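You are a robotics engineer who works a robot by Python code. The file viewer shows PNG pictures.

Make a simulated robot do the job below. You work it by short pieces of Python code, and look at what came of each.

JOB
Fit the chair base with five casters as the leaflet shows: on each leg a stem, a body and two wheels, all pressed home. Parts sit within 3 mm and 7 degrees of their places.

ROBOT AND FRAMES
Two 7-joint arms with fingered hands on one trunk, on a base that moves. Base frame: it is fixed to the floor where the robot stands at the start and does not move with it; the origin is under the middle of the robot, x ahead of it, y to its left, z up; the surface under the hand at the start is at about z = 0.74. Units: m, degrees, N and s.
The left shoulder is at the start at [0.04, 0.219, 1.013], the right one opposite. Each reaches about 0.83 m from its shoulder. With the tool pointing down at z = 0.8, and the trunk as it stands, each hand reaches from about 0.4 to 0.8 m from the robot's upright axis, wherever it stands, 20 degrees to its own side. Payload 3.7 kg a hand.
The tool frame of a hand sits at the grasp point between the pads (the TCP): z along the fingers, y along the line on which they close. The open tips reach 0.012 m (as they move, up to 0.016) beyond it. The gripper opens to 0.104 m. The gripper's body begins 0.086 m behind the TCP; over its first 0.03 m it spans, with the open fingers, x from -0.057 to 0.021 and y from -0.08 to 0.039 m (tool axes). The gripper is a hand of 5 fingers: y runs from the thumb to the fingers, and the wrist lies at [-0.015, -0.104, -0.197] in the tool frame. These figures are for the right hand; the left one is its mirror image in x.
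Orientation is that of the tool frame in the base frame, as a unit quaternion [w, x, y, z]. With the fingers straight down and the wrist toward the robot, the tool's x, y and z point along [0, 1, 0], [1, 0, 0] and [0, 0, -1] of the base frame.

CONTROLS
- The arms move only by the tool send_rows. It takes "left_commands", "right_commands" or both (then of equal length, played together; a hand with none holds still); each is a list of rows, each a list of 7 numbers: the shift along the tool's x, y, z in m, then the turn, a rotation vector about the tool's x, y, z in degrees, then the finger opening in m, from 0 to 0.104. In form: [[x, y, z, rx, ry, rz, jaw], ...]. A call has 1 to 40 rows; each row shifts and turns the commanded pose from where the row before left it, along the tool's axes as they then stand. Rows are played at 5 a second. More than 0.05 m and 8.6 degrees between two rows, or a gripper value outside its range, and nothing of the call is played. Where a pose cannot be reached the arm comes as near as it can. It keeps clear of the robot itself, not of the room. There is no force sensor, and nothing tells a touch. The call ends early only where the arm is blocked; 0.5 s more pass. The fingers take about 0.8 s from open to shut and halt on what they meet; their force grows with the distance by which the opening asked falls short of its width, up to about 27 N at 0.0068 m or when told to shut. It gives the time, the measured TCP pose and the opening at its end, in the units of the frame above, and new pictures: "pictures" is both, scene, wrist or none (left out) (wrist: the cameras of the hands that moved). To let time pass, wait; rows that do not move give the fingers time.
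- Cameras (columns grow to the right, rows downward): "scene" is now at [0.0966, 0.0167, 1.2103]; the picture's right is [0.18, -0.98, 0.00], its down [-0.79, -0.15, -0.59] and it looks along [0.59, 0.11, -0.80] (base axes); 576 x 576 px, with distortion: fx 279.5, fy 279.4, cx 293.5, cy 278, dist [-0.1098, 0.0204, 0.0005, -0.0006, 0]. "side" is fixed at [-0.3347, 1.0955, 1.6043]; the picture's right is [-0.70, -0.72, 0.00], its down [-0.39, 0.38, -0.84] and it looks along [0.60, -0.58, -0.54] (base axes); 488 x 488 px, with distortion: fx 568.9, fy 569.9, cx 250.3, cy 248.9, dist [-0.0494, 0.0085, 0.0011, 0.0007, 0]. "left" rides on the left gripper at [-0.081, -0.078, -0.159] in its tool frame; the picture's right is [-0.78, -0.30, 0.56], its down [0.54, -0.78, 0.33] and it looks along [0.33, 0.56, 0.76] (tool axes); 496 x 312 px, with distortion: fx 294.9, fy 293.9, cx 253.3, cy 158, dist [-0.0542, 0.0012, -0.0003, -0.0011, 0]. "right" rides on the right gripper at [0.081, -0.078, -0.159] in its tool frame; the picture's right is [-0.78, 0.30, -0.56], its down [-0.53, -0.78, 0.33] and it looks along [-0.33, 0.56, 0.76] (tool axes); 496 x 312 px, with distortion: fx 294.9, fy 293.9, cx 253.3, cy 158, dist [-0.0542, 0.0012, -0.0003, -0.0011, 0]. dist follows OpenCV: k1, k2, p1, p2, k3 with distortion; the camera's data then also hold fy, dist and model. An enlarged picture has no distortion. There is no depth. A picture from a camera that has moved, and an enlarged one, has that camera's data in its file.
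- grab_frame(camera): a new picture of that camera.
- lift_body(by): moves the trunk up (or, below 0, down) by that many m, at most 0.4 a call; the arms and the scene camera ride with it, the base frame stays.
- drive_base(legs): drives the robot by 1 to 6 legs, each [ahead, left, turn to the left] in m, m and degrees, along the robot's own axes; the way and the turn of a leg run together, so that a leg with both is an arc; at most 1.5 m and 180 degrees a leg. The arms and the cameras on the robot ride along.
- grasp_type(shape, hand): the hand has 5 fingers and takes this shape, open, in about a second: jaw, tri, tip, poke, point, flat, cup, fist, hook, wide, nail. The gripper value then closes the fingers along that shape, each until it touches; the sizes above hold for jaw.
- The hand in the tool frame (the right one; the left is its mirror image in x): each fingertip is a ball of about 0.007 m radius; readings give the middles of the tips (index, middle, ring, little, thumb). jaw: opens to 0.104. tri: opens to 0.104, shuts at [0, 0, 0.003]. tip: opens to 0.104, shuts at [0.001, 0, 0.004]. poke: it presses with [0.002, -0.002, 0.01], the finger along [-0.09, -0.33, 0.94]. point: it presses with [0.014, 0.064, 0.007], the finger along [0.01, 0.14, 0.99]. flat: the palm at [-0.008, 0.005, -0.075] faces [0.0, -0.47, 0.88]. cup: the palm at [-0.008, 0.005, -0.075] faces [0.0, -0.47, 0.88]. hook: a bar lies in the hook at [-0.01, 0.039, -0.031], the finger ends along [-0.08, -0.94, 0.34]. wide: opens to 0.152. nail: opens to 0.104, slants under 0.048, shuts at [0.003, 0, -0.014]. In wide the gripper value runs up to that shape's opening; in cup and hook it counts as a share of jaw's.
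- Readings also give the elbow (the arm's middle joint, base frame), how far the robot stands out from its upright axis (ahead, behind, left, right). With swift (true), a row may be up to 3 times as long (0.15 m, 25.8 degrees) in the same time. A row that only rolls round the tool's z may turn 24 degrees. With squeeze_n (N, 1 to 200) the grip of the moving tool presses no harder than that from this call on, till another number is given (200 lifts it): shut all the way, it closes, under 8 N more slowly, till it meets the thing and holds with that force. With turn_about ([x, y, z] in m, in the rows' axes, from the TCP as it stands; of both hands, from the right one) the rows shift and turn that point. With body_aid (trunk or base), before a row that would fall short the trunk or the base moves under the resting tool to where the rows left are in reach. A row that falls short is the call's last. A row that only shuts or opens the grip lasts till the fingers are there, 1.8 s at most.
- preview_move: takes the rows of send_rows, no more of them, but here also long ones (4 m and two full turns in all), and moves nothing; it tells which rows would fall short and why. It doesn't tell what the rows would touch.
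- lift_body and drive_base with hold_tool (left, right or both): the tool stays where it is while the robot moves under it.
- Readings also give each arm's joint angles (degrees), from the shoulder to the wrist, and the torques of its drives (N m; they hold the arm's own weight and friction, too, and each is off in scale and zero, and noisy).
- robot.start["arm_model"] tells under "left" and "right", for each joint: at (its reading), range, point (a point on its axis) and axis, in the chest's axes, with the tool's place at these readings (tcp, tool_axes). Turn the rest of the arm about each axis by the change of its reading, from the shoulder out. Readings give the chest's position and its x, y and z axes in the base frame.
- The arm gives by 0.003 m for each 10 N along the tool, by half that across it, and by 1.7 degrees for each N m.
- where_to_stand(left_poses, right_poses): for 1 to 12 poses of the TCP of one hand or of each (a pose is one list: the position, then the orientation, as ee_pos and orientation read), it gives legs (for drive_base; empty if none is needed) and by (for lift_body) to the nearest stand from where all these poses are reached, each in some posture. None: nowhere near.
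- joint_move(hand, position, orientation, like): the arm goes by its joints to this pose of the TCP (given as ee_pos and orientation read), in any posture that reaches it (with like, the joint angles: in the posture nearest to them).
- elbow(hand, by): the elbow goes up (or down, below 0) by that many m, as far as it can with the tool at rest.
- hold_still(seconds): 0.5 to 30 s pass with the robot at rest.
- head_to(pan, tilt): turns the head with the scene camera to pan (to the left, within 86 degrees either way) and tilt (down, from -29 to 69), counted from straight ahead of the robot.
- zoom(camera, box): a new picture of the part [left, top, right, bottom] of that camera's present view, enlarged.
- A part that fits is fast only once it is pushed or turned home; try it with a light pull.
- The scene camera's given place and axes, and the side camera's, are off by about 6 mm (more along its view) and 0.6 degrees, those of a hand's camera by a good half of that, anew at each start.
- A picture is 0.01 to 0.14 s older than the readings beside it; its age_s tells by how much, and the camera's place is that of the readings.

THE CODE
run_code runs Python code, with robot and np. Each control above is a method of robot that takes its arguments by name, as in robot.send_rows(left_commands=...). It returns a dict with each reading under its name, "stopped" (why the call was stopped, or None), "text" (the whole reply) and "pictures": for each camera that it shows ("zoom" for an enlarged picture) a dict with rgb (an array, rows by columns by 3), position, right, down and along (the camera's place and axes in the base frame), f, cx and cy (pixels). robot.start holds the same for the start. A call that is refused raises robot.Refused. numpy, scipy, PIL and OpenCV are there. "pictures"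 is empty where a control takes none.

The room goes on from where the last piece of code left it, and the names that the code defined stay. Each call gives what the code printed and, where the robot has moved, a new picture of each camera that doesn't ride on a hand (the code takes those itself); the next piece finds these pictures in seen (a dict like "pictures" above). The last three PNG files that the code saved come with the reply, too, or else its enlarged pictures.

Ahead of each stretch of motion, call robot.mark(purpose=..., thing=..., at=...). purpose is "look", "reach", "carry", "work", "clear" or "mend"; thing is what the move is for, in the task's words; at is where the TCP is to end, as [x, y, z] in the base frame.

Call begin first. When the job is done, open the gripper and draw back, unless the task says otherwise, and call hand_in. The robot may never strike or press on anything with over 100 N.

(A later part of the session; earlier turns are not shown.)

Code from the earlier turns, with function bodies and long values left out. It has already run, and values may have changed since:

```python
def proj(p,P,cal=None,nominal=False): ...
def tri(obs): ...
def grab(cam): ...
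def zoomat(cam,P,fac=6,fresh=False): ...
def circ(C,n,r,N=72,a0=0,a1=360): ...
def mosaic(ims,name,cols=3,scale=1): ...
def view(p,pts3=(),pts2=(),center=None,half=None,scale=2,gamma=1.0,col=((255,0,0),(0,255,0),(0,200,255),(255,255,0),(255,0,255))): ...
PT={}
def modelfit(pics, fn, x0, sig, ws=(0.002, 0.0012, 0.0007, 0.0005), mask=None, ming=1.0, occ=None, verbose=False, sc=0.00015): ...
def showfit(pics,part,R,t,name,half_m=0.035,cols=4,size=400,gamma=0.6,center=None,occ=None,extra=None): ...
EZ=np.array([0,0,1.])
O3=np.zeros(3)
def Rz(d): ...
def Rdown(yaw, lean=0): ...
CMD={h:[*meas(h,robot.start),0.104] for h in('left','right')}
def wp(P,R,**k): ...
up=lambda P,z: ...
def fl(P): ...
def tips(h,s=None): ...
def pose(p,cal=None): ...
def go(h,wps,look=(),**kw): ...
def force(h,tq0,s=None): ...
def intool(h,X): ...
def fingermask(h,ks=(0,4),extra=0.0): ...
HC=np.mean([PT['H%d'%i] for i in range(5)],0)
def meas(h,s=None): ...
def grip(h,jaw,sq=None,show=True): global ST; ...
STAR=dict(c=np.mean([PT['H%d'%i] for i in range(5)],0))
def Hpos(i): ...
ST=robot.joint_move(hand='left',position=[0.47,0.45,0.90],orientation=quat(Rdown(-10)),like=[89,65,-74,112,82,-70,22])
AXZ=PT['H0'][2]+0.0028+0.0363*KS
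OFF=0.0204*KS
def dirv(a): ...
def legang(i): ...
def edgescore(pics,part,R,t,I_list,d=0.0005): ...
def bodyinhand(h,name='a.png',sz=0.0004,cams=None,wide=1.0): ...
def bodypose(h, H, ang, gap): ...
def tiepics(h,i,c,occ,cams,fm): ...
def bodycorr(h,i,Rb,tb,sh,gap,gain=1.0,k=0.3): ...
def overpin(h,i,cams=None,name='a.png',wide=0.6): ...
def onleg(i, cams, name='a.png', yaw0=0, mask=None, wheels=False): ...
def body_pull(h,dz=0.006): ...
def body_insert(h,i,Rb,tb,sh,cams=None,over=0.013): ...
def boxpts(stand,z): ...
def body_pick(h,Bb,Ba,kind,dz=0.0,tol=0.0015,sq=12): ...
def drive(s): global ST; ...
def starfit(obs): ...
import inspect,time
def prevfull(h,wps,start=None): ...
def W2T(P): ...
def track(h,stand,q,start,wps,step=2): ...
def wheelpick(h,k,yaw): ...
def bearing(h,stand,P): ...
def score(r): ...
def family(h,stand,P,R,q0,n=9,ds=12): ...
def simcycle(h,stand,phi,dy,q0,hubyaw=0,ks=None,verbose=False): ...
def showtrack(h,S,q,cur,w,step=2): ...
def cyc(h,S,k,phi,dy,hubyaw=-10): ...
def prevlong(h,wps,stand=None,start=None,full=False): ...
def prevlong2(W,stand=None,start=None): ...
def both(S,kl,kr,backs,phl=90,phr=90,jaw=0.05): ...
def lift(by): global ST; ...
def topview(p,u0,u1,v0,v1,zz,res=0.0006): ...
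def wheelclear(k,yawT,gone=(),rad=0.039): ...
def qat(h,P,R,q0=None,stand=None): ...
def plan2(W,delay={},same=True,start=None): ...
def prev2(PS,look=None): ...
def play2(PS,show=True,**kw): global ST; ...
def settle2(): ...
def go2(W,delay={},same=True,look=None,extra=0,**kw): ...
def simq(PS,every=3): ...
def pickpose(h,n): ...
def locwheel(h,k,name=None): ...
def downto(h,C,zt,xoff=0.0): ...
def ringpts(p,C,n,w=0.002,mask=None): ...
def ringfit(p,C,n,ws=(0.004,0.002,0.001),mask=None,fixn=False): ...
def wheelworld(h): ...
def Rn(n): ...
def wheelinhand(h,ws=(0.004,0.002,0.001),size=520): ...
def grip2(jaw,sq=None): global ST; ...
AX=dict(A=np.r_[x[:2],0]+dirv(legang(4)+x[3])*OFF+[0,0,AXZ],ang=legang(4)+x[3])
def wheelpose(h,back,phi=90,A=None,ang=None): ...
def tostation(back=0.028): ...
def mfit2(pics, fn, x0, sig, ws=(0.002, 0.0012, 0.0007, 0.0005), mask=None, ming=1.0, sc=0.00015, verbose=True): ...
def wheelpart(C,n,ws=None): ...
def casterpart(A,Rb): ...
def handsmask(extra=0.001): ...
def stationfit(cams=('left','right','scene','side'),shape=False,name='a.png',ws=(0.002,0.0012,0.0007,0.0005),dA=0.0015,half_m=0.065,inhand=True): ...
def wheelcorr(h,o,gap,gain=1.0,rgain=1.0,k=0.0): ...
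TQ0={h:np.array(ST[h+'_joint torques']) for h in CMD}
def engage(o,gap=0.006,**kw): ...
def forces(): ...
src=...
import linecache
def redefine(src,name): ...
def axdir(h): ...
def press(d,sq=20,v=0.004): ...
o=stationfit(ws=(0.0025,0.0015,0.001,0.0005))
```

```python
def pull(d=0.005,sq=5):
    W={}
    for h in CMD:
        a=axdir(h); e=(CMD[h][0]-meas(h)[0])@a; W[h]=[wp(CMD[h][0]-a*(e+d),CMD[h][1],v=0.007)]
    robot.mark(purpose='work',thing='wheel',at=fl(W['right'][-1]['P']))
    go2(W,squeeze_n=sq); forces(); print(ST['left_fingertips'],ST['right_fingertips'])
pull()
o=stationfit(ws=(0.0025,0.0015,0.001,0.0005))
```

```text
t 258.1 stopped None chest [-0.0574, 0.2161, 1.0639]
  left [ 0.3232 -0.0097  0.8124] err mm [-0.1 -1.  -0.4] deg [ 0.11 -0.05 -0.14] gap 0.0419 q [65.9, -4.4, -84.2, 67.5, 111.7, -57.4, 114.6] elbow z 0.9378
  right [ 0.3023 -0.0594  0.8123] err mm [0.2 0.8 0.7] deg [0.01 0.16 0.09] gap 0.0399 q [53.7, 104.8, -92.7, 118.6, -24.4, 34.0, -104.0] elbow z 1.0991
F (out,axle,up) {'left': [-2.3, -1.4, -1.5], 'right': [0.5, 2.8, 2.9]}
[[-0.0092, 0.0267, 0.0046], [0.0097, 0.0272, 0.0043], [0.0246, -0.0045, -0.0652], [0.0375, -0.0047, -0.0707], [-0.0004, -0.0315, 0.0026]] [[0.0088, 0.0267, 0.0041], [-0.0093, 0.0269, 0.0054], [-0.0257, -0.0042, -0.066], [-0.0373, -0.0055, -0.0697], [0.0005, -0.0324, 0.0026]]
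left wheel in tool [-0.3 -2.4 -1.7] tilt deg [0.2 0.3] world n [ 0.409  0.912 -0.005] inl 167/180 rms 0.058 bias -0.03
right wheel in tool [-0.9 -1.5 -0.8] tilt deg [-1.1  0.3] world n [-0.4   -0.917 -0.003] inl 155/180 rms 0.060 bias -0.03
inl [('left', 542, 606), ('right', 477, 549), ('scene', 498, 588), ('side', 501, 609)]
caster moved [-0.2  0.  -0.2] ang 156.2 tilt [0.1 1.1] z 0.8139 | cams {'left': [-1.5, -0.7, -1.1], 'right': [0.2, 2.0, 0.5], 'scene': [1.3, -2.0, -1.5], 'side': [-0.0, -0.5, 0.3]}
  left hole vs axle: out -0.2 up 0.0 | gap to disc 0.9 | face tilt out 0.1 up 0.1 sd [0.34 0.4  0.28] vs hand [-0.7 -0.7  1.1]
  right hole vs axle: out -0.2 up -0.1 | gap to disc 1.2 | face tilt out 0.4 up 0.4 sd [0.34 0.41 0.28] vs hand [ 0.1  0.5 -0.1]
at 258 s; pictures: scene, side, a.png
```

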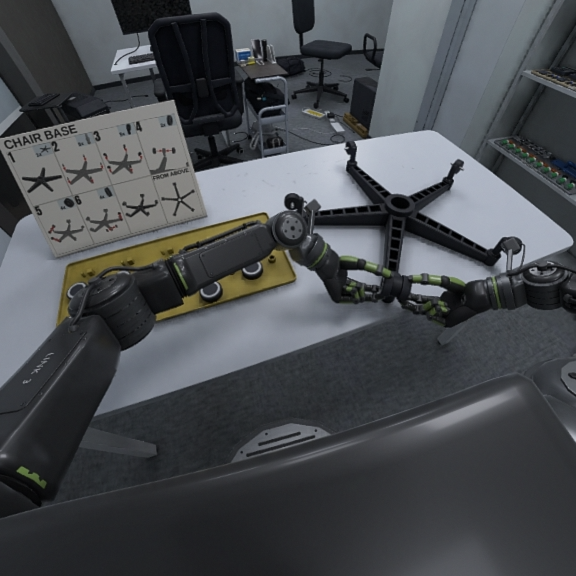

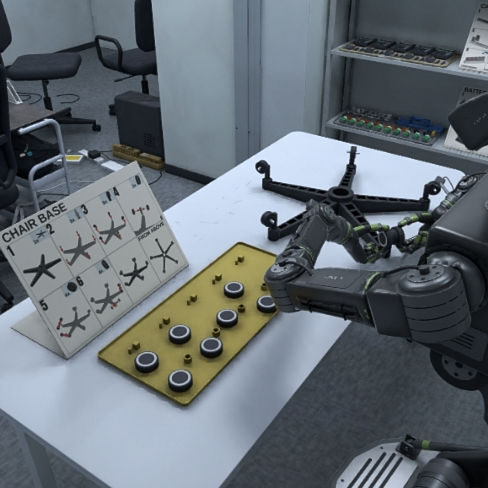

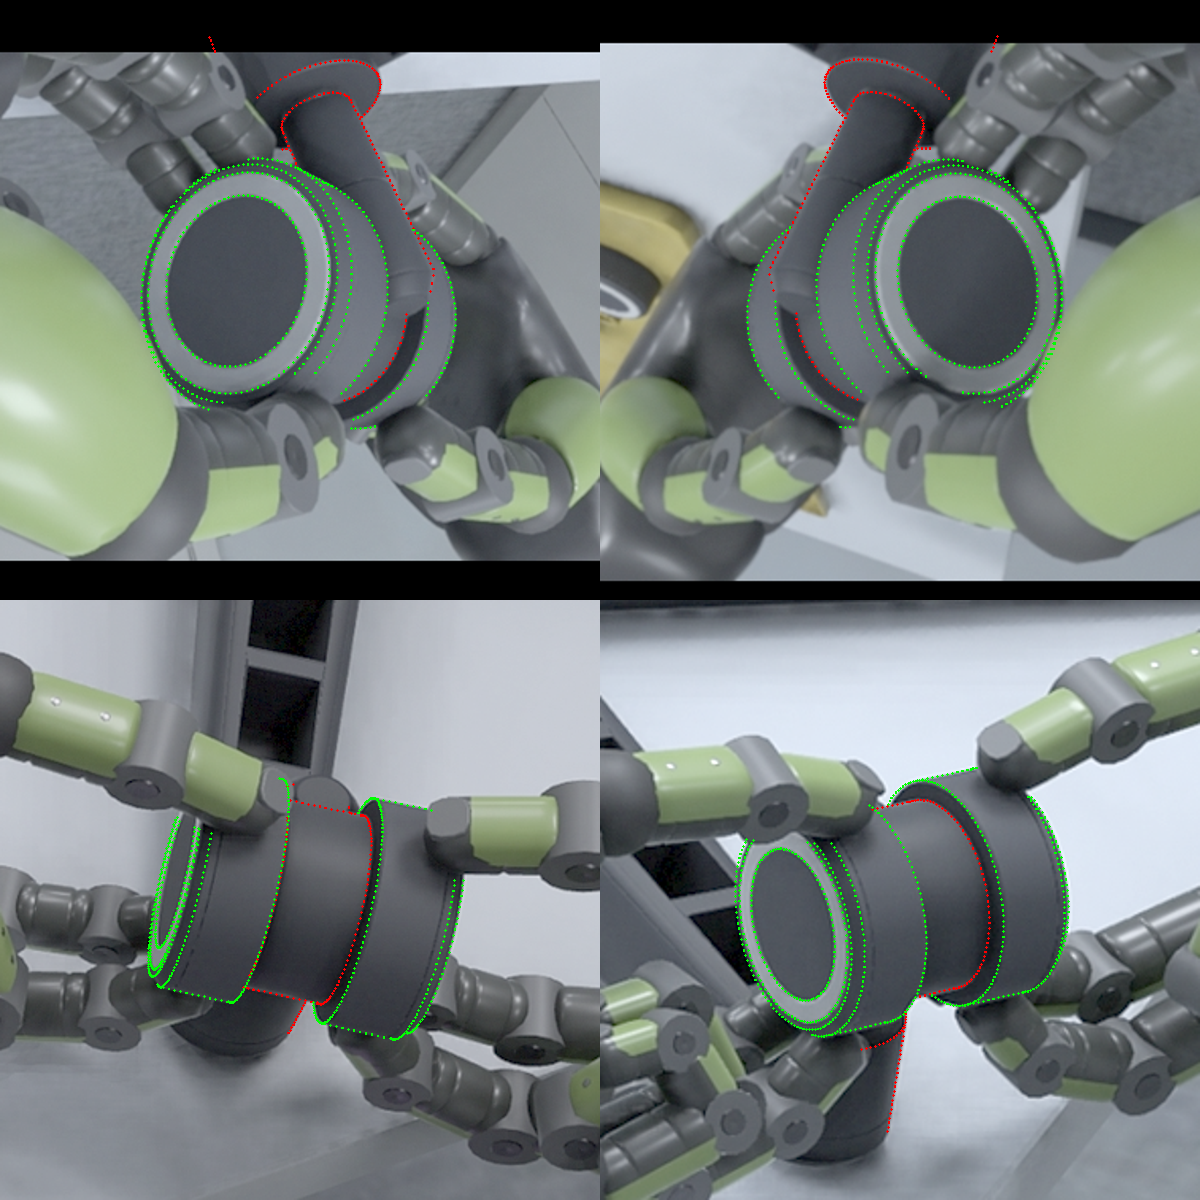

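```python
Ht=np.r_[HC[:2],0.8045]; ims=[]
for k in ('scene','side'):
    p=zoomat(k,Ht,6); pts=[circ(Ht,EZ,0.0385),circ(Ht,EZ,0.025)]
    for zz,c in ((0.7895,0),(0.7925,1)):
        pts.append(np.array([np.r_[(HC+dirv(legang(i))*r+dirv(legang(i)+90)*s)[:2],zz] for i in range(5) for r in (0.04,0.05,0.06) for s in (-0.018,0.018)]))
    Rc,oc=pose(p); half=int(0.075*p['f']/((Ht-oc)@Rc[:,2])); ims.append(view(p,pts,center=Ht,half=half,scale=700/(2*half),gamma=0.5))
mosaic(ims,'a.png'); PH=[zoomat(k,Ht,6) for k in ('scene','side')]
```

```text
at 258 s; pictures: a.png
```

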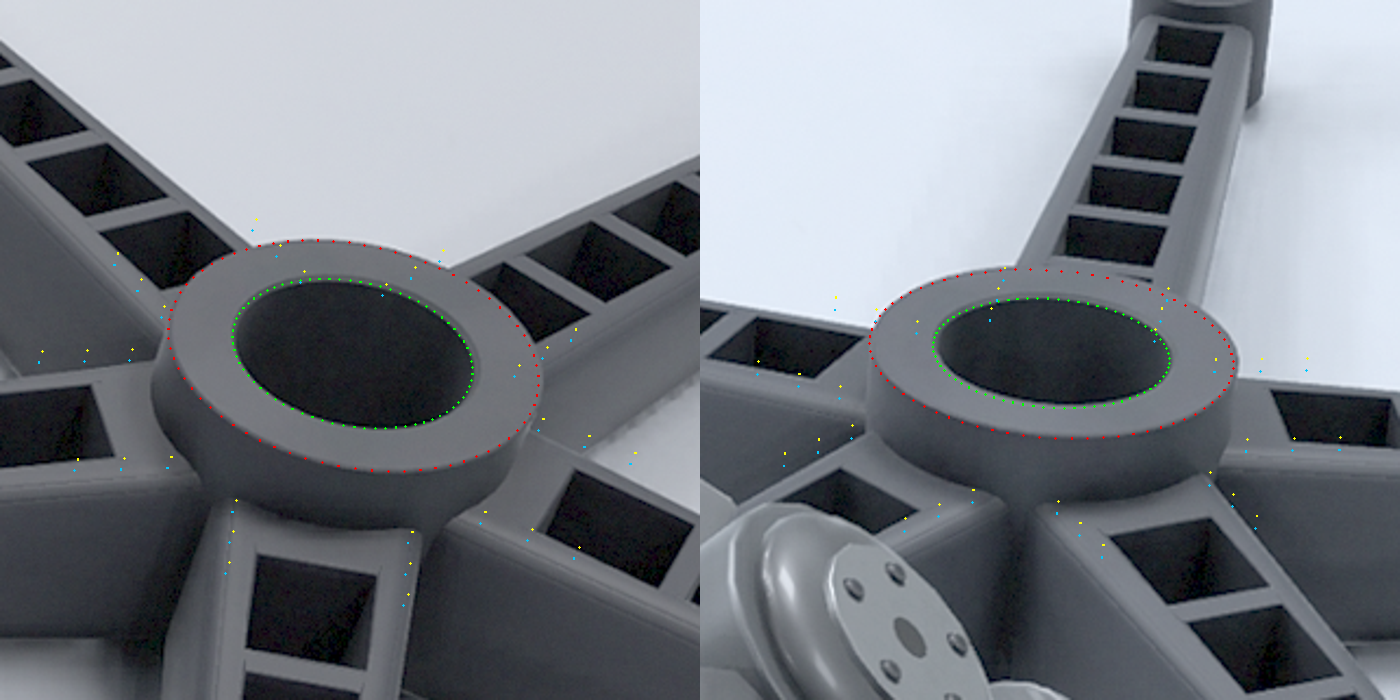

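```python
def crop2uv(p,c,half_m,size,xy):
    Rc,oc=pose(p); half=int(half_m*p['f']/((c-oc)@Rc[:,2])); cc=proj(p,c)[0]; s=size/(2*half)
    return np.array([(xy[0]+.5)/s-.5+int(cc[0]-half),(xy[1]+.5)/s-.5+int(cc[1]-half)])
for a,b in (((256,556),(410,535)),((377,571),(515,517)),((366,670),(570,587))):
    print(tri([(PH[0],crop2uv(PH[0],Ht,0.075,700,a)),(PH[1],crop2uv(PH[1],Ht,0.075,700,b))]))
def release():
    W={}
    for h in CMD:
        CMD[h][2]=0.044; P,R=CMD[h][:2]; a=axdir(h)
        W[h]=[wp(P-a*0.002,R,jaw=0.055,v=0.002,r=0.0005),wp(P-a*0.028,R,jaw=0.062,v=0.02)]
    robot.mark(purpose='clear',thing='wheel',at=fl(W['right'][-1]['P']))
    go2(W,squeeze_n=12)
HUBY=0.0; HUBZ=0.801
def tohub(n):
    P,R=CMD['right'][:2]; a=axdir('right'); Ph=np.r_[HC[:2],HUBZ]; Rh=Rdown(HUBY)
    WR=[wp(up(P-a*0.01,0.07),R,r=0.05),wp(up(Ph,0.075),Rh,jaw=0.098,r=0.03,w=8.2),wp(up(Ph,0.03),Rh,v=0.03)]
    W={'right':WR}; look={'right':[wp(Ph,Rh),wp(Ph,Rdown(HUBY-36)),wp(up(Ph,0.01),Rdown(HUBY-72))]}
    P,R=CMD['left'][:2]; a=axdir('left')
    if n<5:
        Pl,Rl=pickpose('left',n); W['left']=[wp(up(P-a*0.04,0.05),R,r=0.05),wp(up(Pl,0.095),Rl,jaw=0.062,r=0.04,w=8.2),wp(up(Pl,0.04),Rl)]; look['left']=[wp(Pl,Rl)]*3
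    return W,look
release()
W_,LOOK=tohub(1); PS=plan2(W_); print(prev2(PS,LOOK)); simq(PS,3)
```

```text
(array([ 0.5264, -0.1135,  0.7901]), array([0.0002, 0.0002]))
(array([ 0.5171, -0.1363,  0.7901]), array([0.0007, 0.0007]))
(array([ 0.4944, -0.1266,  0.7857]), array([0., 0.]))
t 259.4 stopped None chest [-0.0581, 0.2172, 1.0637]
  left [0.3328 0.0157 0.8145] err mm [-1.9 -1.2  1.7] deg [ 0.19 -0.02 -0.05] gap 0.0621 q [65.9, -0.9, -82.9, 68.7, 112.5, -59.6, 112.8] elbow z 0.9371
  right [ 0.2887 -0.0881  0.812 ] err mm [-2.  -2.3  0.4] deg [ 0.05  0.04 -0.  ] gap 0.064 q [55.0, 107.7, -95.4, 115.3, -21.0, 39.3, -109.6] elbow z 1.1088
every row is in reach
right 22
   0 [ 0.265 -0.146  0.818] [  55.  108.  -94.  115.  -21.   40. -108.] e 0.000 elbow [-0.08 -0.3   1.11] wrist [ 0.14 -0.3   0.92]
   3 [ 0.279 -0.161  0.88 ] [ 53. 111. -78. 114. -31.  49. -99.] e 0.000 elbow [-0.09 -0.29  1.12] wrist [ 0.17 -0.32  1.  ]
   6 [ 0.327 -0.181  0.88 ] [ 52. 100. -64. 105. -50.  58. -99.] e 0.000 elbow [-0.05 -0.31  1.09] wrist [ 0.24 -0.33  1.03]
   9 [ 0.374 -0.2    0.879] [  55.   88.  -56.   97.  -70.   69. -106.] e 0.000 elbow [ 0.01 -0.32  1.06] wrist [ 0.3  -0.32  1.06]
   12 [ 0.421 -0.22   0.878] [  61.   77.  -53.   90.  -88.   76. -119.] e 0.000 elbow [ 0.06 -0.31  1.03] wrist [ 0.35 -0.3   1.07]
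   15 [ 0.468 -0.24   0.877] [  66.   69.  -54.   85. -102.   76. -136.] e 0.000 elbow [ 0.1  -0.3   1.02] wrist [ 0.39 -0.28  1.08]
   18 [ 0.515 -0.259  0.875] [  69.   64.  -57.   81. -113.   69. -154.] e 0.000 elbow [ 0.13 -0.29  1.02] wrist [ 0.42 -0.27  1.07]
   21 [ 0.526 -0.264  0.831] [  64.   63.  -59.   80. -117.   61. -156.] e 0.000 elbow [ 0.13 -0.29  1.  ] wrist [ 0.42 -0.26  1.03]
left 22
   0 [ 0.332 -0.052  0.816] [ 66.  -2. -82.  67. 113. -61. 111.] e 0.000 elbow [0.34 0.38 0.94] wrist [0.44 0.11 0.92]
   3 [ 0.356 -0.011  0.86 ] [ 72.   5. -80.  73. 115. -66. 114.] e 0.000 elbow [0.35 0.42 0.97] wrist [0.46 0.15 0.97]
   6 [0.382 0.081 0.861] [ 81.  16. -85.  84. 109. -73. 118.] e 0.000 elbow [0.36 0.48 1.02] wrist [0.47 0.2  1.02]
   9 [0.407 0.174 0.858] [ 89.  25. -89.  94. 101. -80. 118.] e 0.000 elbow [0.35 0.53 1.06] wrist [0.46 0.25 1.06]
   12 [0.432 0.266 0.856] [ 95.  34. -95. 103.  90. -85. 116.] e 0.000 elbow [0.33 0.57 1.09] wrist [0.44 0.3  1.08]
   15 [0.456 0.359 0.854] [ 100.   43. -101.  112.   75.  -89.  113.] e 0.000 elbow [0.31 0.62 1.11] wrist [0.41 0.34 1.07]
   18 [0.479 0.443 0.838] [ 101.   51. -109.  118.   56.  -89.  110.] e 0.000 elbow [0.28 0.65 1.1 ] wrist [0.39 0.39 1.04]
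   21 [0.479 0.444 0.798] [  96.   51. -112.  117.   50.  -86.  113.] e 0.000 elbow [0.28 0.65 1.08] wrist [0.39 0.39 1.  ]
at 259 s; pictures: scene, side
```

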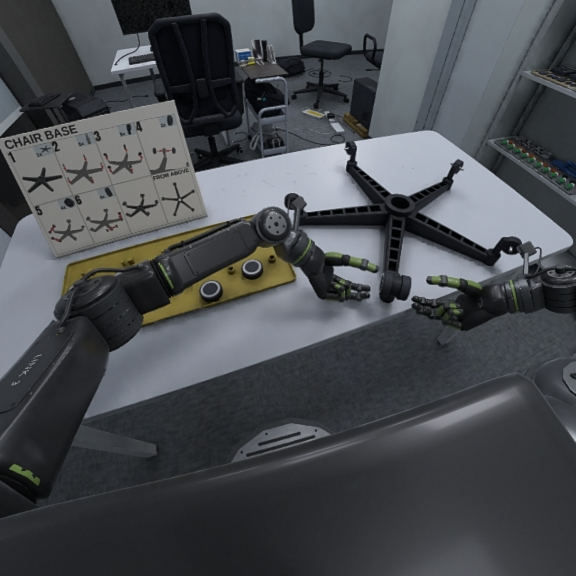

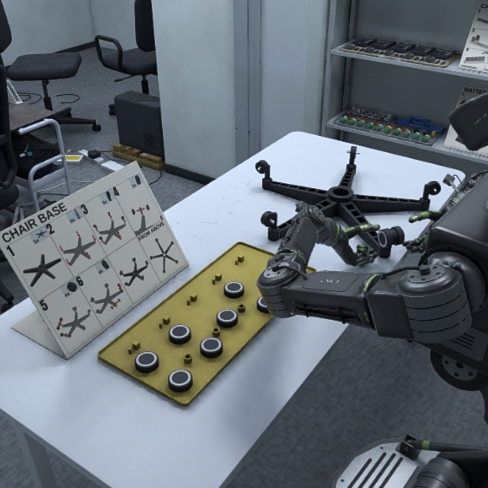

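```python
HUBZ=0.803
W_,LOOK=tohub(1)
robot.mark(purpose='reach',thing='chair base',at=fl(W_['right'][-1]['P']))
go2(W_,look=LOOK)
HUB=[(O3,EZ,[(0.0392,-0.012),(0.0392,-0.0012)]),(O3,EZ,[(0.0248,-0.0012)])]
def lochub(cams=('right','scene','side'),free=False):
    ims=[];out={}; fm=fingermask('right',(0,1,4),0.001)
    for k in cams:
        c=np.r_[HC[:2],0.8045]; p=zoomat(k,c,2.0 if k=='right' else 6)
        if p is None: continue
        m=lambda p,X,I: fm(p,X,I)&~((I[:,0]==0)&(I[:,1]==0)&(I[:,2]==0))
        x,sd,dat=modelfit([p],lambda x:(HUB,np.eye(3),np.r_[x[:2],0.8045]),c[:2],[.004,.004],ws=(0.004,0.002,0.001,0.0007),mask=m,verbose=True)
        out[k]=np.r_[x,0.8045]; print(k,'hub',np.round(x,4),'vs map',np.round((x-HC[:2])*1000,1),'in tool',np.round(intool('right',out[k])*1000,1))
        ims+=showfit([p],HUB,np.eye(3),out[k],None,size=520,half_m=0.07,gamma=0.5,extra=[tips('right')[[0,1,4]]])
    return out,ims
Cl,a=locwheel('left',7); hub,ims=lochub(); mosaic([a]+ims,'a.png',cols=2); print(ST['right_fingertips'])
```

```text
t 264.8 stopped None chest [-0.0575, 0.2198, 1.0619]
  left [0.3752 0.535  0.7986] err mm [ 0.4 -0.4  1.1] deg [0.03 0.13 0.02] gap 0.0627 q [97.5, 51.4, -112.7, 118.8, 50.8, -86.5, 113.9] elbow z 1.0826
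  right [ 0.5696 -0.1484  0.8337] err mm [-0.4 -2.   0.7] deg [0.16 0.16 0.02] gap 0.096 q [64.1, 63.5, -58.0, 81.7, -116.5, 62.4, -156.0] elbow z 1.0051
left wheel 7 vs map [ 0.3 -1.1  0. ] r 16.52 in tool [-0.4 -0.5 37. ]
inl [('right', 172, 272)]
right hub [ 0.5724 -0.1493] vs map [ 2.4 -2.8] in tool [-1.   2.9 29.1]
inl [('scene', 203, 265)]
scene hub [ 0.5711 -0.1477] vs map [ 1.2 -1.2] in tool [ 0.6  1.6 29.1]
inl [('side', 260, 322)]
side hub [ 0.5716 -0.1497] vs map [ 1.6 -3.2] in tool [-1.3  2.1 29.1]
[[0.0091, 0.0545, 0.0041], [-0.0081, 0.0557, 0.0038], [-0.0251, -0.0066, -0.0547], [-0.0361, -0.0081, -0.0623], [0.0002, -0.0573, 0.0022]]
at 265 s; pictures: scene, side, a.png
```

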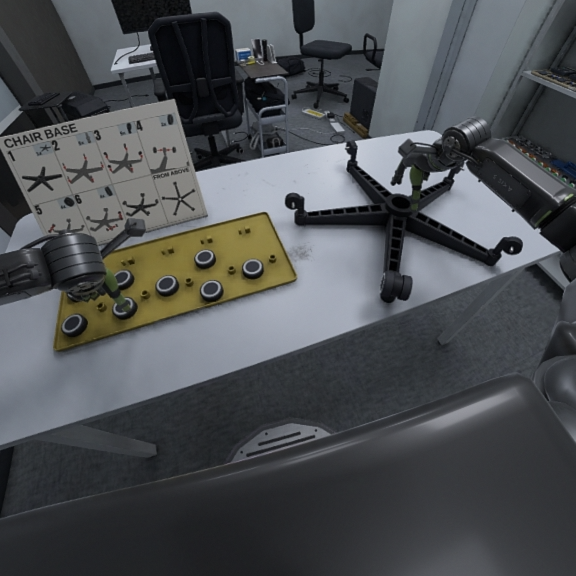

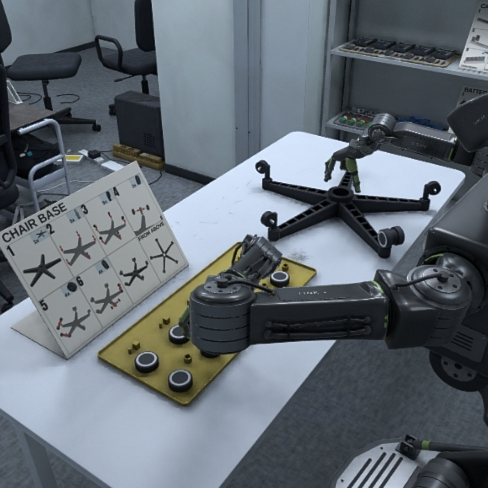

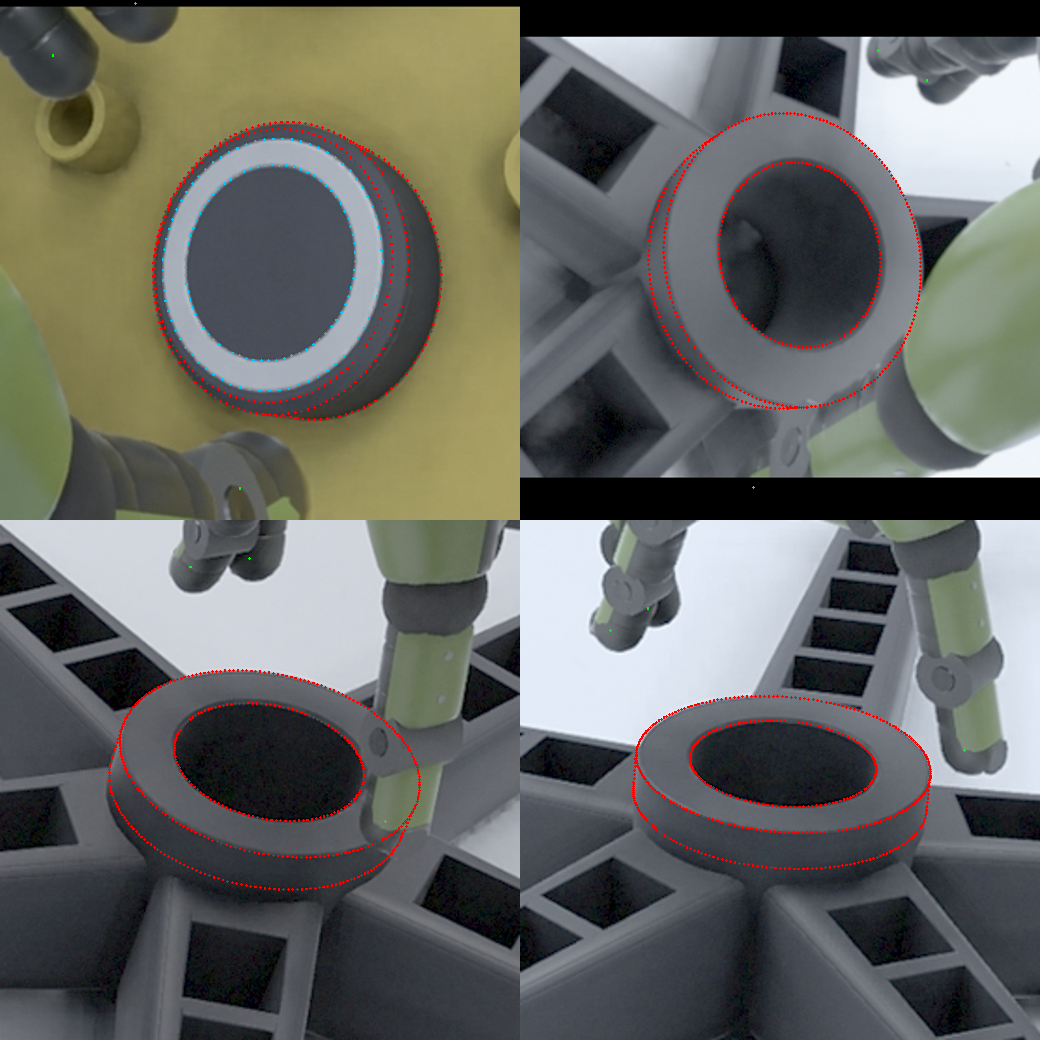

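```python
def hubgrip(C):
    P,R=meas('right'); Pc,Rc=CMD['right'][:2]; tgt=np.r_[(C-R@[-0.0003,-0.0015,0])[:2],HUBZ-0.0005]; T=Pc+(tgt-P)
    robot.mark(purpose='reach',thing='chair base',at=fl(T))
    go('right',[wp(T,Rc,jaw=0.094,v=0.015)])
    TQ0['right']=np.array(ST['right_joint torques'])
    hub,ims=lochub(('right',)); return hub,ims
C=np.mean([hub[k] for k in hub],0); hub2,ims=hubgrip(C)
ims+=[view(zoomat(k,C,6),[tips('right')[[0,1,4]]],scale=520/576,gamma=0.5) for k in ('scene','side')]
mosaic(ims,'a.png'); print(tips('right'))
```

```text
t 266.0 stopped None chest [-0.0575, 0.2198, 1.0619]
  right [ 0.5727 -0.1477  0.8025] err mm [-0.9 -1.   0.7] deg [0.18 0.25 0.03] gap 0.0936 q [61.3, 62.3, -59.0, 79.5, -117.7, 58.3, -155.8] elbow z 0.993
inl [('right', 137, 243)]
right hub [ 0.5723 -0.149 ] vs map [ 2.3 -2.5] in tool [-1.3 -0.4 -2. ]
[[ 0.6224 -0.1384  0.7968]
 [ 0.6267 -0.1549  0.7999]
 [ 0.5662 -0.1716  0.8574]
 [ 0.5647 -0.1826  0.865 ]
 [ 0.518  -0.1459  0.8001]]
at 266 s; pictures: scene, side, a.png
```

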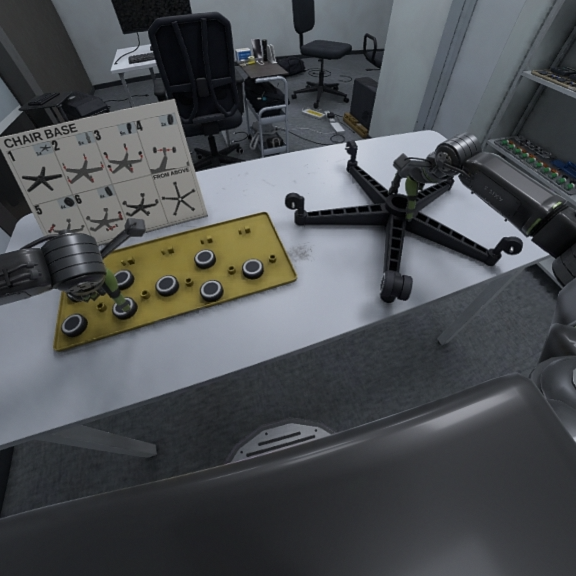

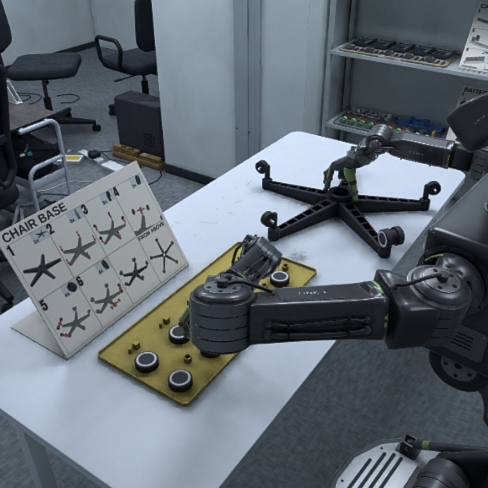

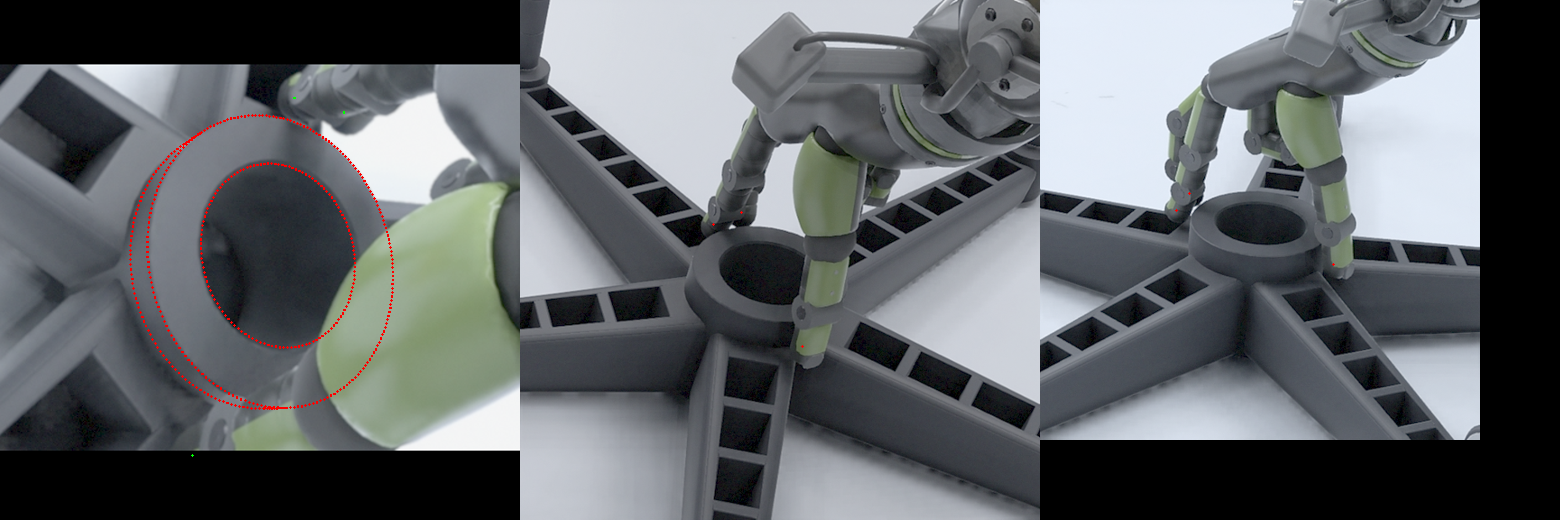

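```python
grip('right',0,27)
print(force('right',TQ0['right'])); TQ0['right']=np.array(ST['right_joint torques']); Pg=meas('right')[0]
P0,R0,_=CMD['right']
robot.mark(purpose='work',thing='chair base',at=fl(up(P0,0.008)))
go('right',[wp(up(P0,0.008),R0,v=0.004)])
print('F',force('right',TQ0['right']),'rose',meas('right')[0]-Pg,ST['right_fingertips'])
hub3,ims=lochub(('right','scene','side'))
for i in (0,3,4):
    ims.append(view(zoomat('side',up(PT['H%d'%i],-0.01),6),[circ(up(PT['H%d'%i],-0.0303),EZ,0.0168)],center=up(PT['H%d'%i],-0.01),half=100,scale=2.6,gamma=0.6))
mosaic(ims,'a.png')
```

```text
t 267.5 stopped None chest [-0.0593, 0.2186, 1.0619]
  right [ 0.57   -0.148   0.8023] err mm [-3.6 -1.4  0.5] deg [0.17 0.64 0.04] gap 0.0741 q [61.3, 62.3, -59.1, 79.5, -117.5, 58.6, -156.0] elbow z 0.9913
[[0.0079, 0.0431, 0.0075], [-0.0096, 0.0422, 0.0039], [-0.0252, -0.0076, -0.0601], [-0.0355, -0.0081, -0.0658], [0.0008, -0.0415, 0.0031]]
[ 9.214   0.5352 -1.393 ]
t 268.6 stopped None chest [-0.0561, 0.2182, 1.0617]
  right [ 0.5713 -0.1483  0.8034] err mm [-2.2 -1.7 -6.4] deg [0.03 0.75 0.02] gap 0.0741 q [61.6, 62.3, -59.1, 79.7, -117.5, 59.1, -156.0] elbow z 0.9952
F [-6.699  -0.378  12.9646] rose [ 0.0014 -0.0003  0.0011] [[0.0084, 0.0441, 0.0061], [-0.0096, 0.0422, 0.0039], [-0.0253, -0.0053, -0.0651], [-0.0372, -0.0067, -0.0699], [0.0008, -0.0415, 0.0031]]
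inl [('right', 102, 222)]
right hub [ 0.5737 -0.1488] vs map [ 3.8 -2.4] in tool [-0.6  2.4 -1.1]
inl [('scene', 151, 216)]
scene hub [ 0.5733 -0.1477] vs map [ 3.3 -1.3] in tool [ 0.5  1.9 -1.1]
inl [('side', 221, 274)]
side hub [ 0.5737 -0.1499] vs map [ 3.7 -3.4] in tool [-1.6  2.3 -1.1]
at 269 s; pictures: scene, side, a.png
```

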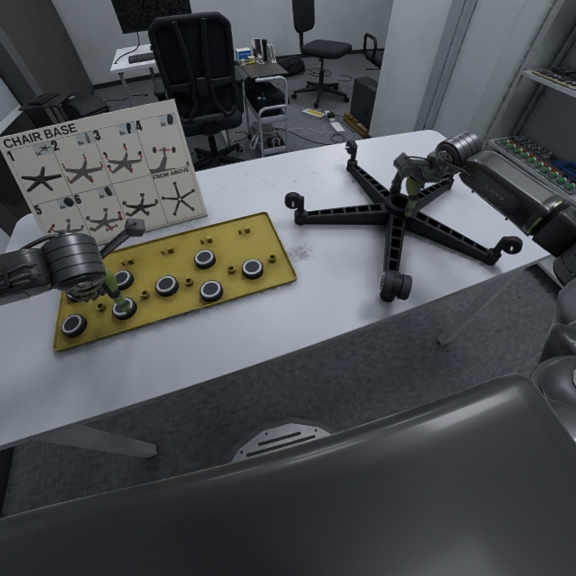

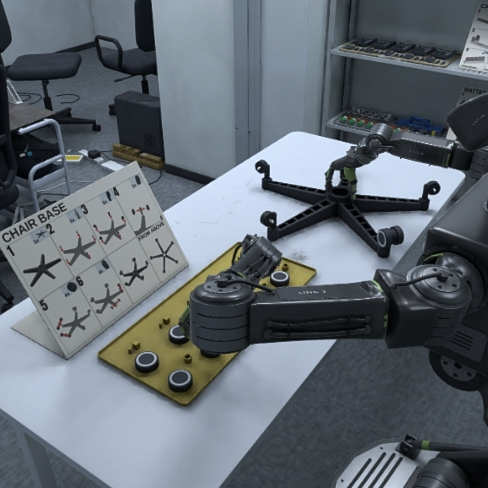

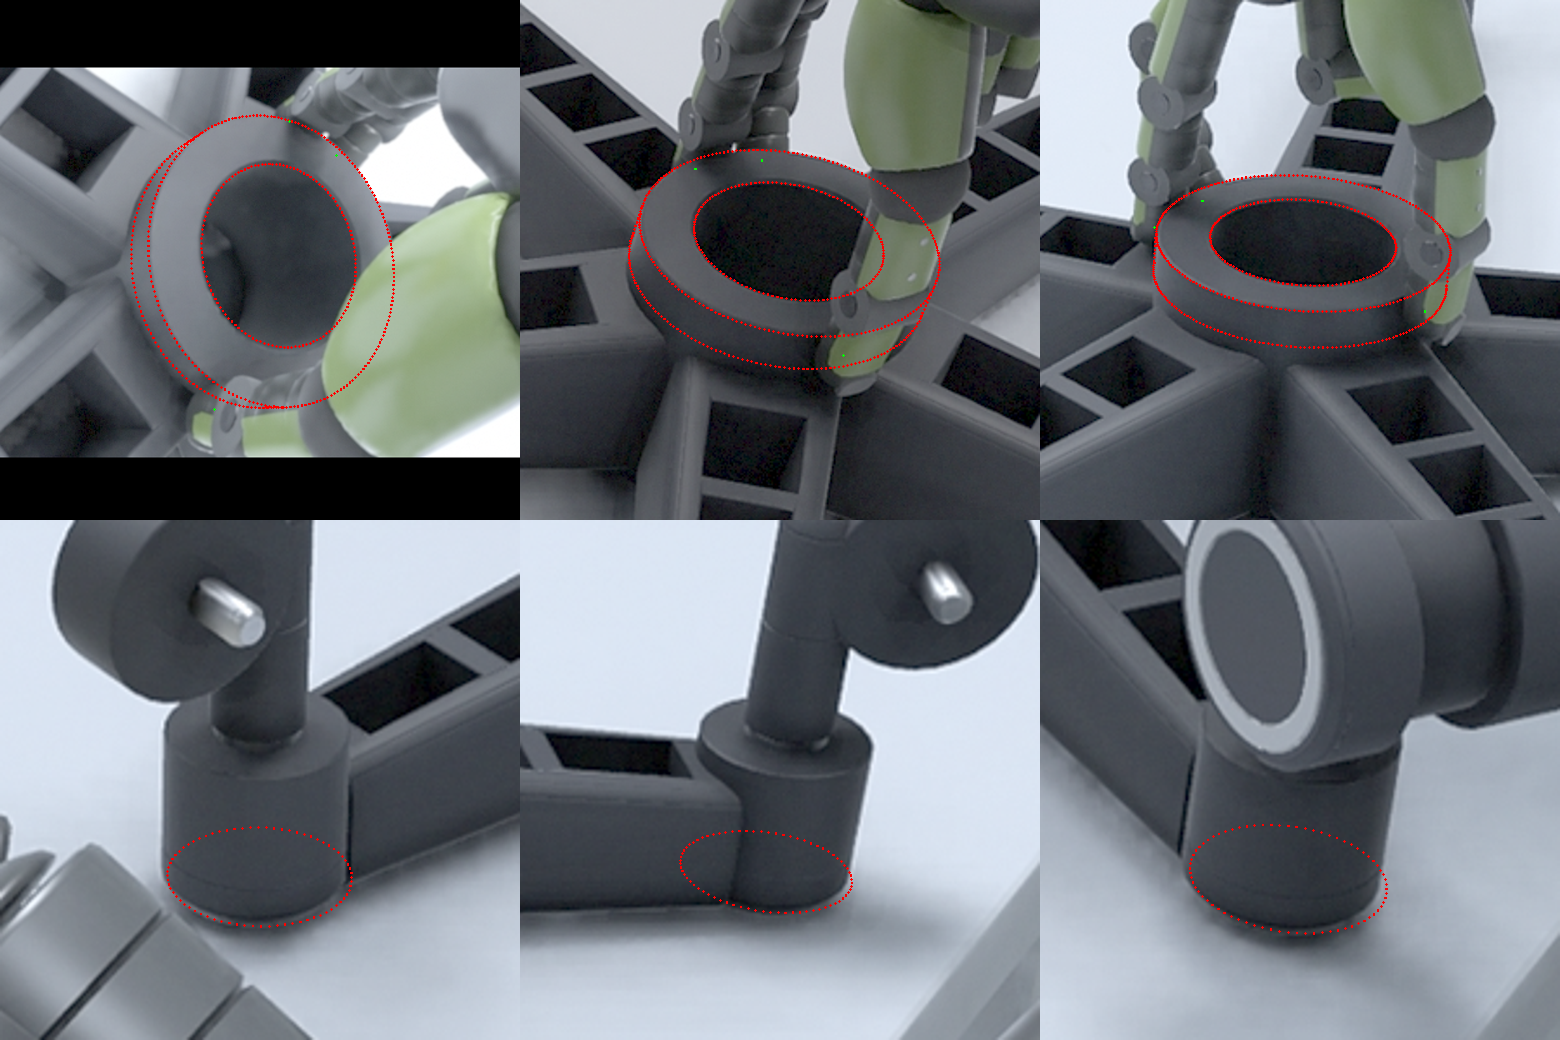

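```python
C00=np.array([0.5705,-0.1475,0.8045])
def turnpath(ang,lift,Cend,cin):
    P0,R0,_=CMD['right']; C0=P0+R0@cin; W=[]; n=6
    for k in range(1,n+1):
        f=k/n; R=Rz(ang*f)@R0; c=C0+(np.r_[Cend[:2],C0[2]]-C0)*f
        W.append(wp(up(c-R@cin,lift*min(1,k)),R,w=4.5,r=0.0001))
    return W
cin=np.array([-0.0006,0.0022,0]); W_=turnpath(-72,0.003,C00,cin)
robot.mark(purpose='work',thing='chair base',at=fl(W_[-1]['P']))
go('right',W_,extra=1)
print('F',force('right',TQ0['right']),ST['right_fingertips'])
STAR['a']-=72
def restar():
    for i in range(5): PT['H%d'%i]=Hpos(i)
    HC[:]=STAR['c']
restar()
hub3,ims=lochub(('right','scene','side'))
p=grab('scene'); q=grab('side'); pts=[np.array([PT['H%d'%i] for i in range(5)])]
mosaic([view(zoomat('scene',HC,2.2),pts,scale=1.3),view(zoomat('side',HC,2.2),pts,scale=1.5)],'a.png')
```

```text
t 272.7 stopped None chest [-0.0542, 0.2188, 1.0637]
  right [ 0.569  -0.1483  0.8054] err mm [-1.3 -3.1 -7.5] deg [0.18 0.3  0.41] gap 0.0744 q [71.4, 45.9, -68.5, 71.3, -141.3, 99.2, -83.0] elbow z 0.9989
F [-7.0758  1.9234 23.3544] [[0.0086, 0.0446, 0.0059], [-0.0097, 0.0434, 0.0049], [-0.025, -0.0043, -0.0662], [-0.0372, -0.0067, -0.0699], [-0.0028, -0.0403, 0.005]]
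inl [('right', 49, 115)]
right hub [ 0.5711 -0.1456] vs map [1.1 0.8] in tool [ 2.8 -1.9  0.9]
inl [('scene', 171, 222)]
scene hub [ 0.572  -0.1497] vs map [ 2.  -3.3] in tool [2.3 2.3 0.8]
inl [('side', 154, 219)]
side hub [ 0.5724 -0.1517] vs map [ 2.4 -5.3] in tool [2.1 4.3 0.8]
at 273 s; pictures: scene, side, a.png
```

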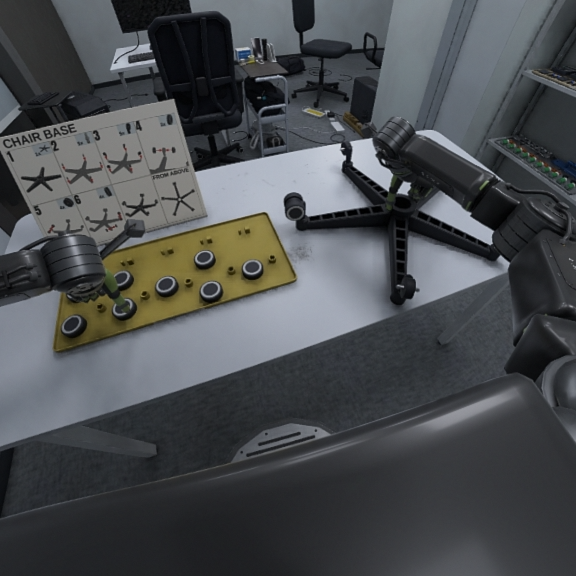

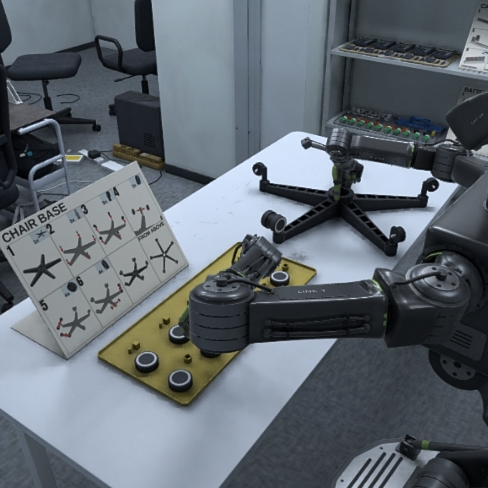

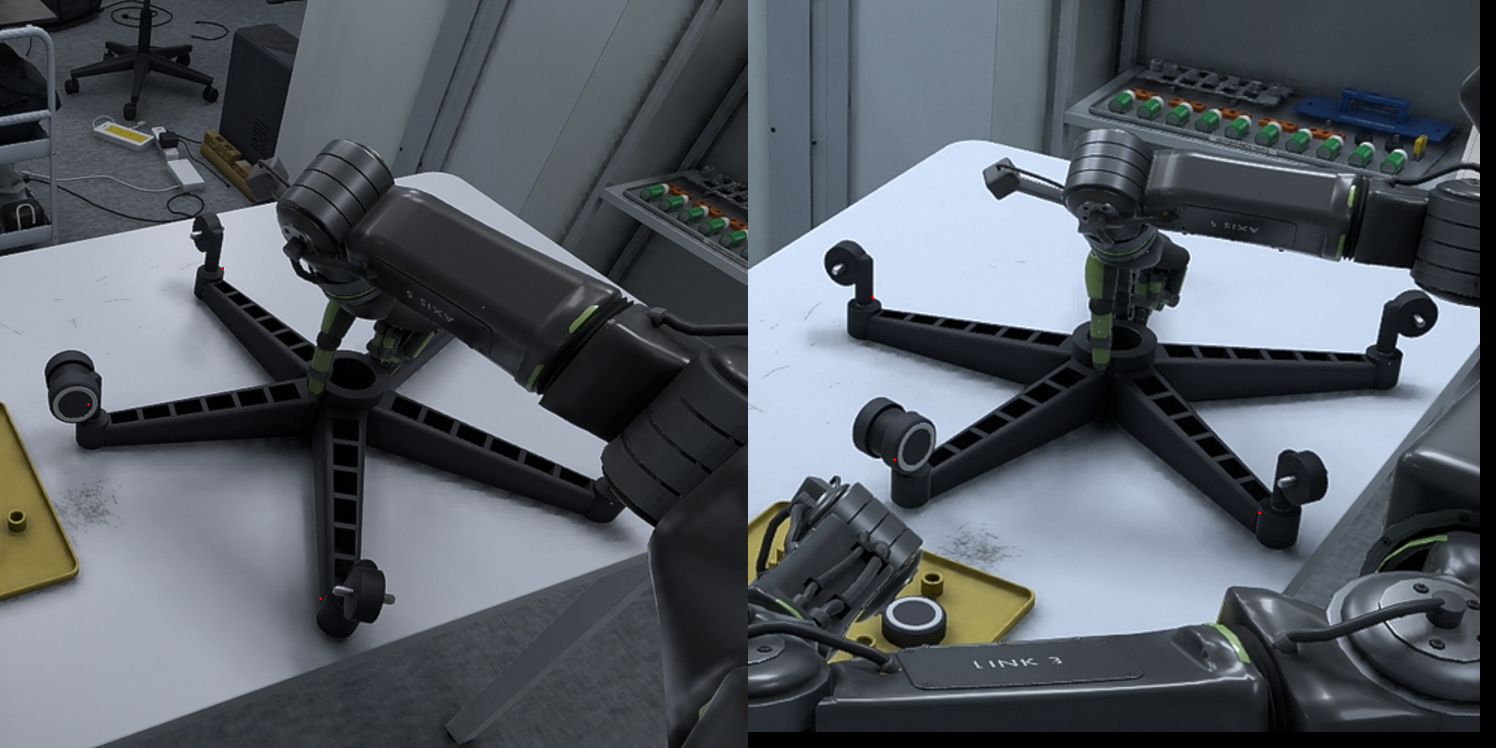

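```python
def hubleave(n,dz):
    P0,R0,_=CMD['right']; Pm=meas('right')[0]; Pd=np.r_[(P0*0.4+Pm*0.6)[:2],P0[2]-dz]
    robot.mark(purpose='work',thing='chair base',at=fl(Pd))
    go('right',[wp(Pd,R0,v=0.005)],show=False)
    CMD['right'][2]=0.072
    robot.mark(purpose='clear',thing='chair base',at=fl(up(Pd,0.025)))
    go('right',[wp(up(Pd,0.0005),R0,jaw=0.094,v=0.002,r=0.0002),wp(up(Pd,0.025),R0,v=0.02)],show=False,squeeze_n=12)
    if n<5:
        Pr,Rr=pickpose('right',n)
        w=[wp(up(Pd,0.088),R0,r=0.05),wp(up(Pr,0.13),Rr,jaw=0.062,r=0.05,w=8.2),wp(up(Pr,0.04),Rr)]
        robot.mark(purpose='reach',thing='wheel',at=fl(up(Pr,0.04)))
        go('right',w,look=[wp(Pr,Rr)]); grab('left')
hubleave(1,0.0105)
STAR['a']+=3.7; STAR['c'][:2]=0.5722,-0.1505; restar()
def locstar(legs,cams=('scene','side'),name='b.png',wide=True):
    obs={}; ims=[]; yaws={}
    for i in legs:
        H=PT['H%d'%i]; pics=[p for p in [zoomat(k,up(H,0.025)+dirv(legang(i))*0.01,6) for k in cams] if p is not None]; done=i in DONE
        def fn(x):
            Rb=Rz(legang(i)+x[2]); A=np.r_[x[:2],AXZ]+Rb@[OFF,0,0]; part=casterpart(A,Rb)
            if done: part+=wheelpart(A+Rb[:,1]*0.0266,Rb[:,1])+wheelpart(A-Rb[:,1]*0.0266,-Rb[:,1])
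            return part,np.eye(3),O3
        def m(p,X,I):
            ok=~((I[:,0]==3)&(I[:,1]==0)&(I[:,2]==0)); d=X-H
            return ok&~((I[:,0]==3)&(-d@dirv(legang(i))>0.008)&(X[:,2]<0.7725))
        x,sd,dat=modelfit(pics,fn,[*H[:2],0],[.006,.006,3],ws=((0.008,0.005) if wide else ())+(0.003,0.002,0.001,0.0007),mask=m,verbose=True)
        obs[i]=x[:2]; yaws[i]=legang(i)+x[2]; print('leg',i,np.round(x[:2],4),'dxy',np.round((x[:2]-H[:2])*1000,1),'ang %.1f'%(yaws[i]%360))
        ims+=showfit(pics,*fn(x),None,size=380,half_m=0.055,gamma=0.5)
    if name: mosaic(ims,name,cols=4)
    return obs,yaws
DONE={4}
obs,yaws=locstar((3,0))
```

```text
t 280.1 stopped None chest [-0.0572, 0.2208, 1.0633]
  right [0.4434 0.2482 0.7974] err mm [-0.2 -1.5 -0.1] deg [-0.05  0.12 -0.37] gap 0.0622 q [77.3, 23.0, -87.7, 104.5, -138.8, 88.1, -93.1] elbow z 0.9987
inl [('scene', 255, 404), ('side', 311, 408)]
leg 3 [ 0.3257 -0.0574] dxy [-0.8  2.7] ang 158.8
inl [('scene', 304, 417), ('side', 281, 401)]
leg 0 [ 0.8225 -0.0788] dxy [-1.7  0.4] ang 13.9
at 280 s; pictures: scene, side, b.png
```

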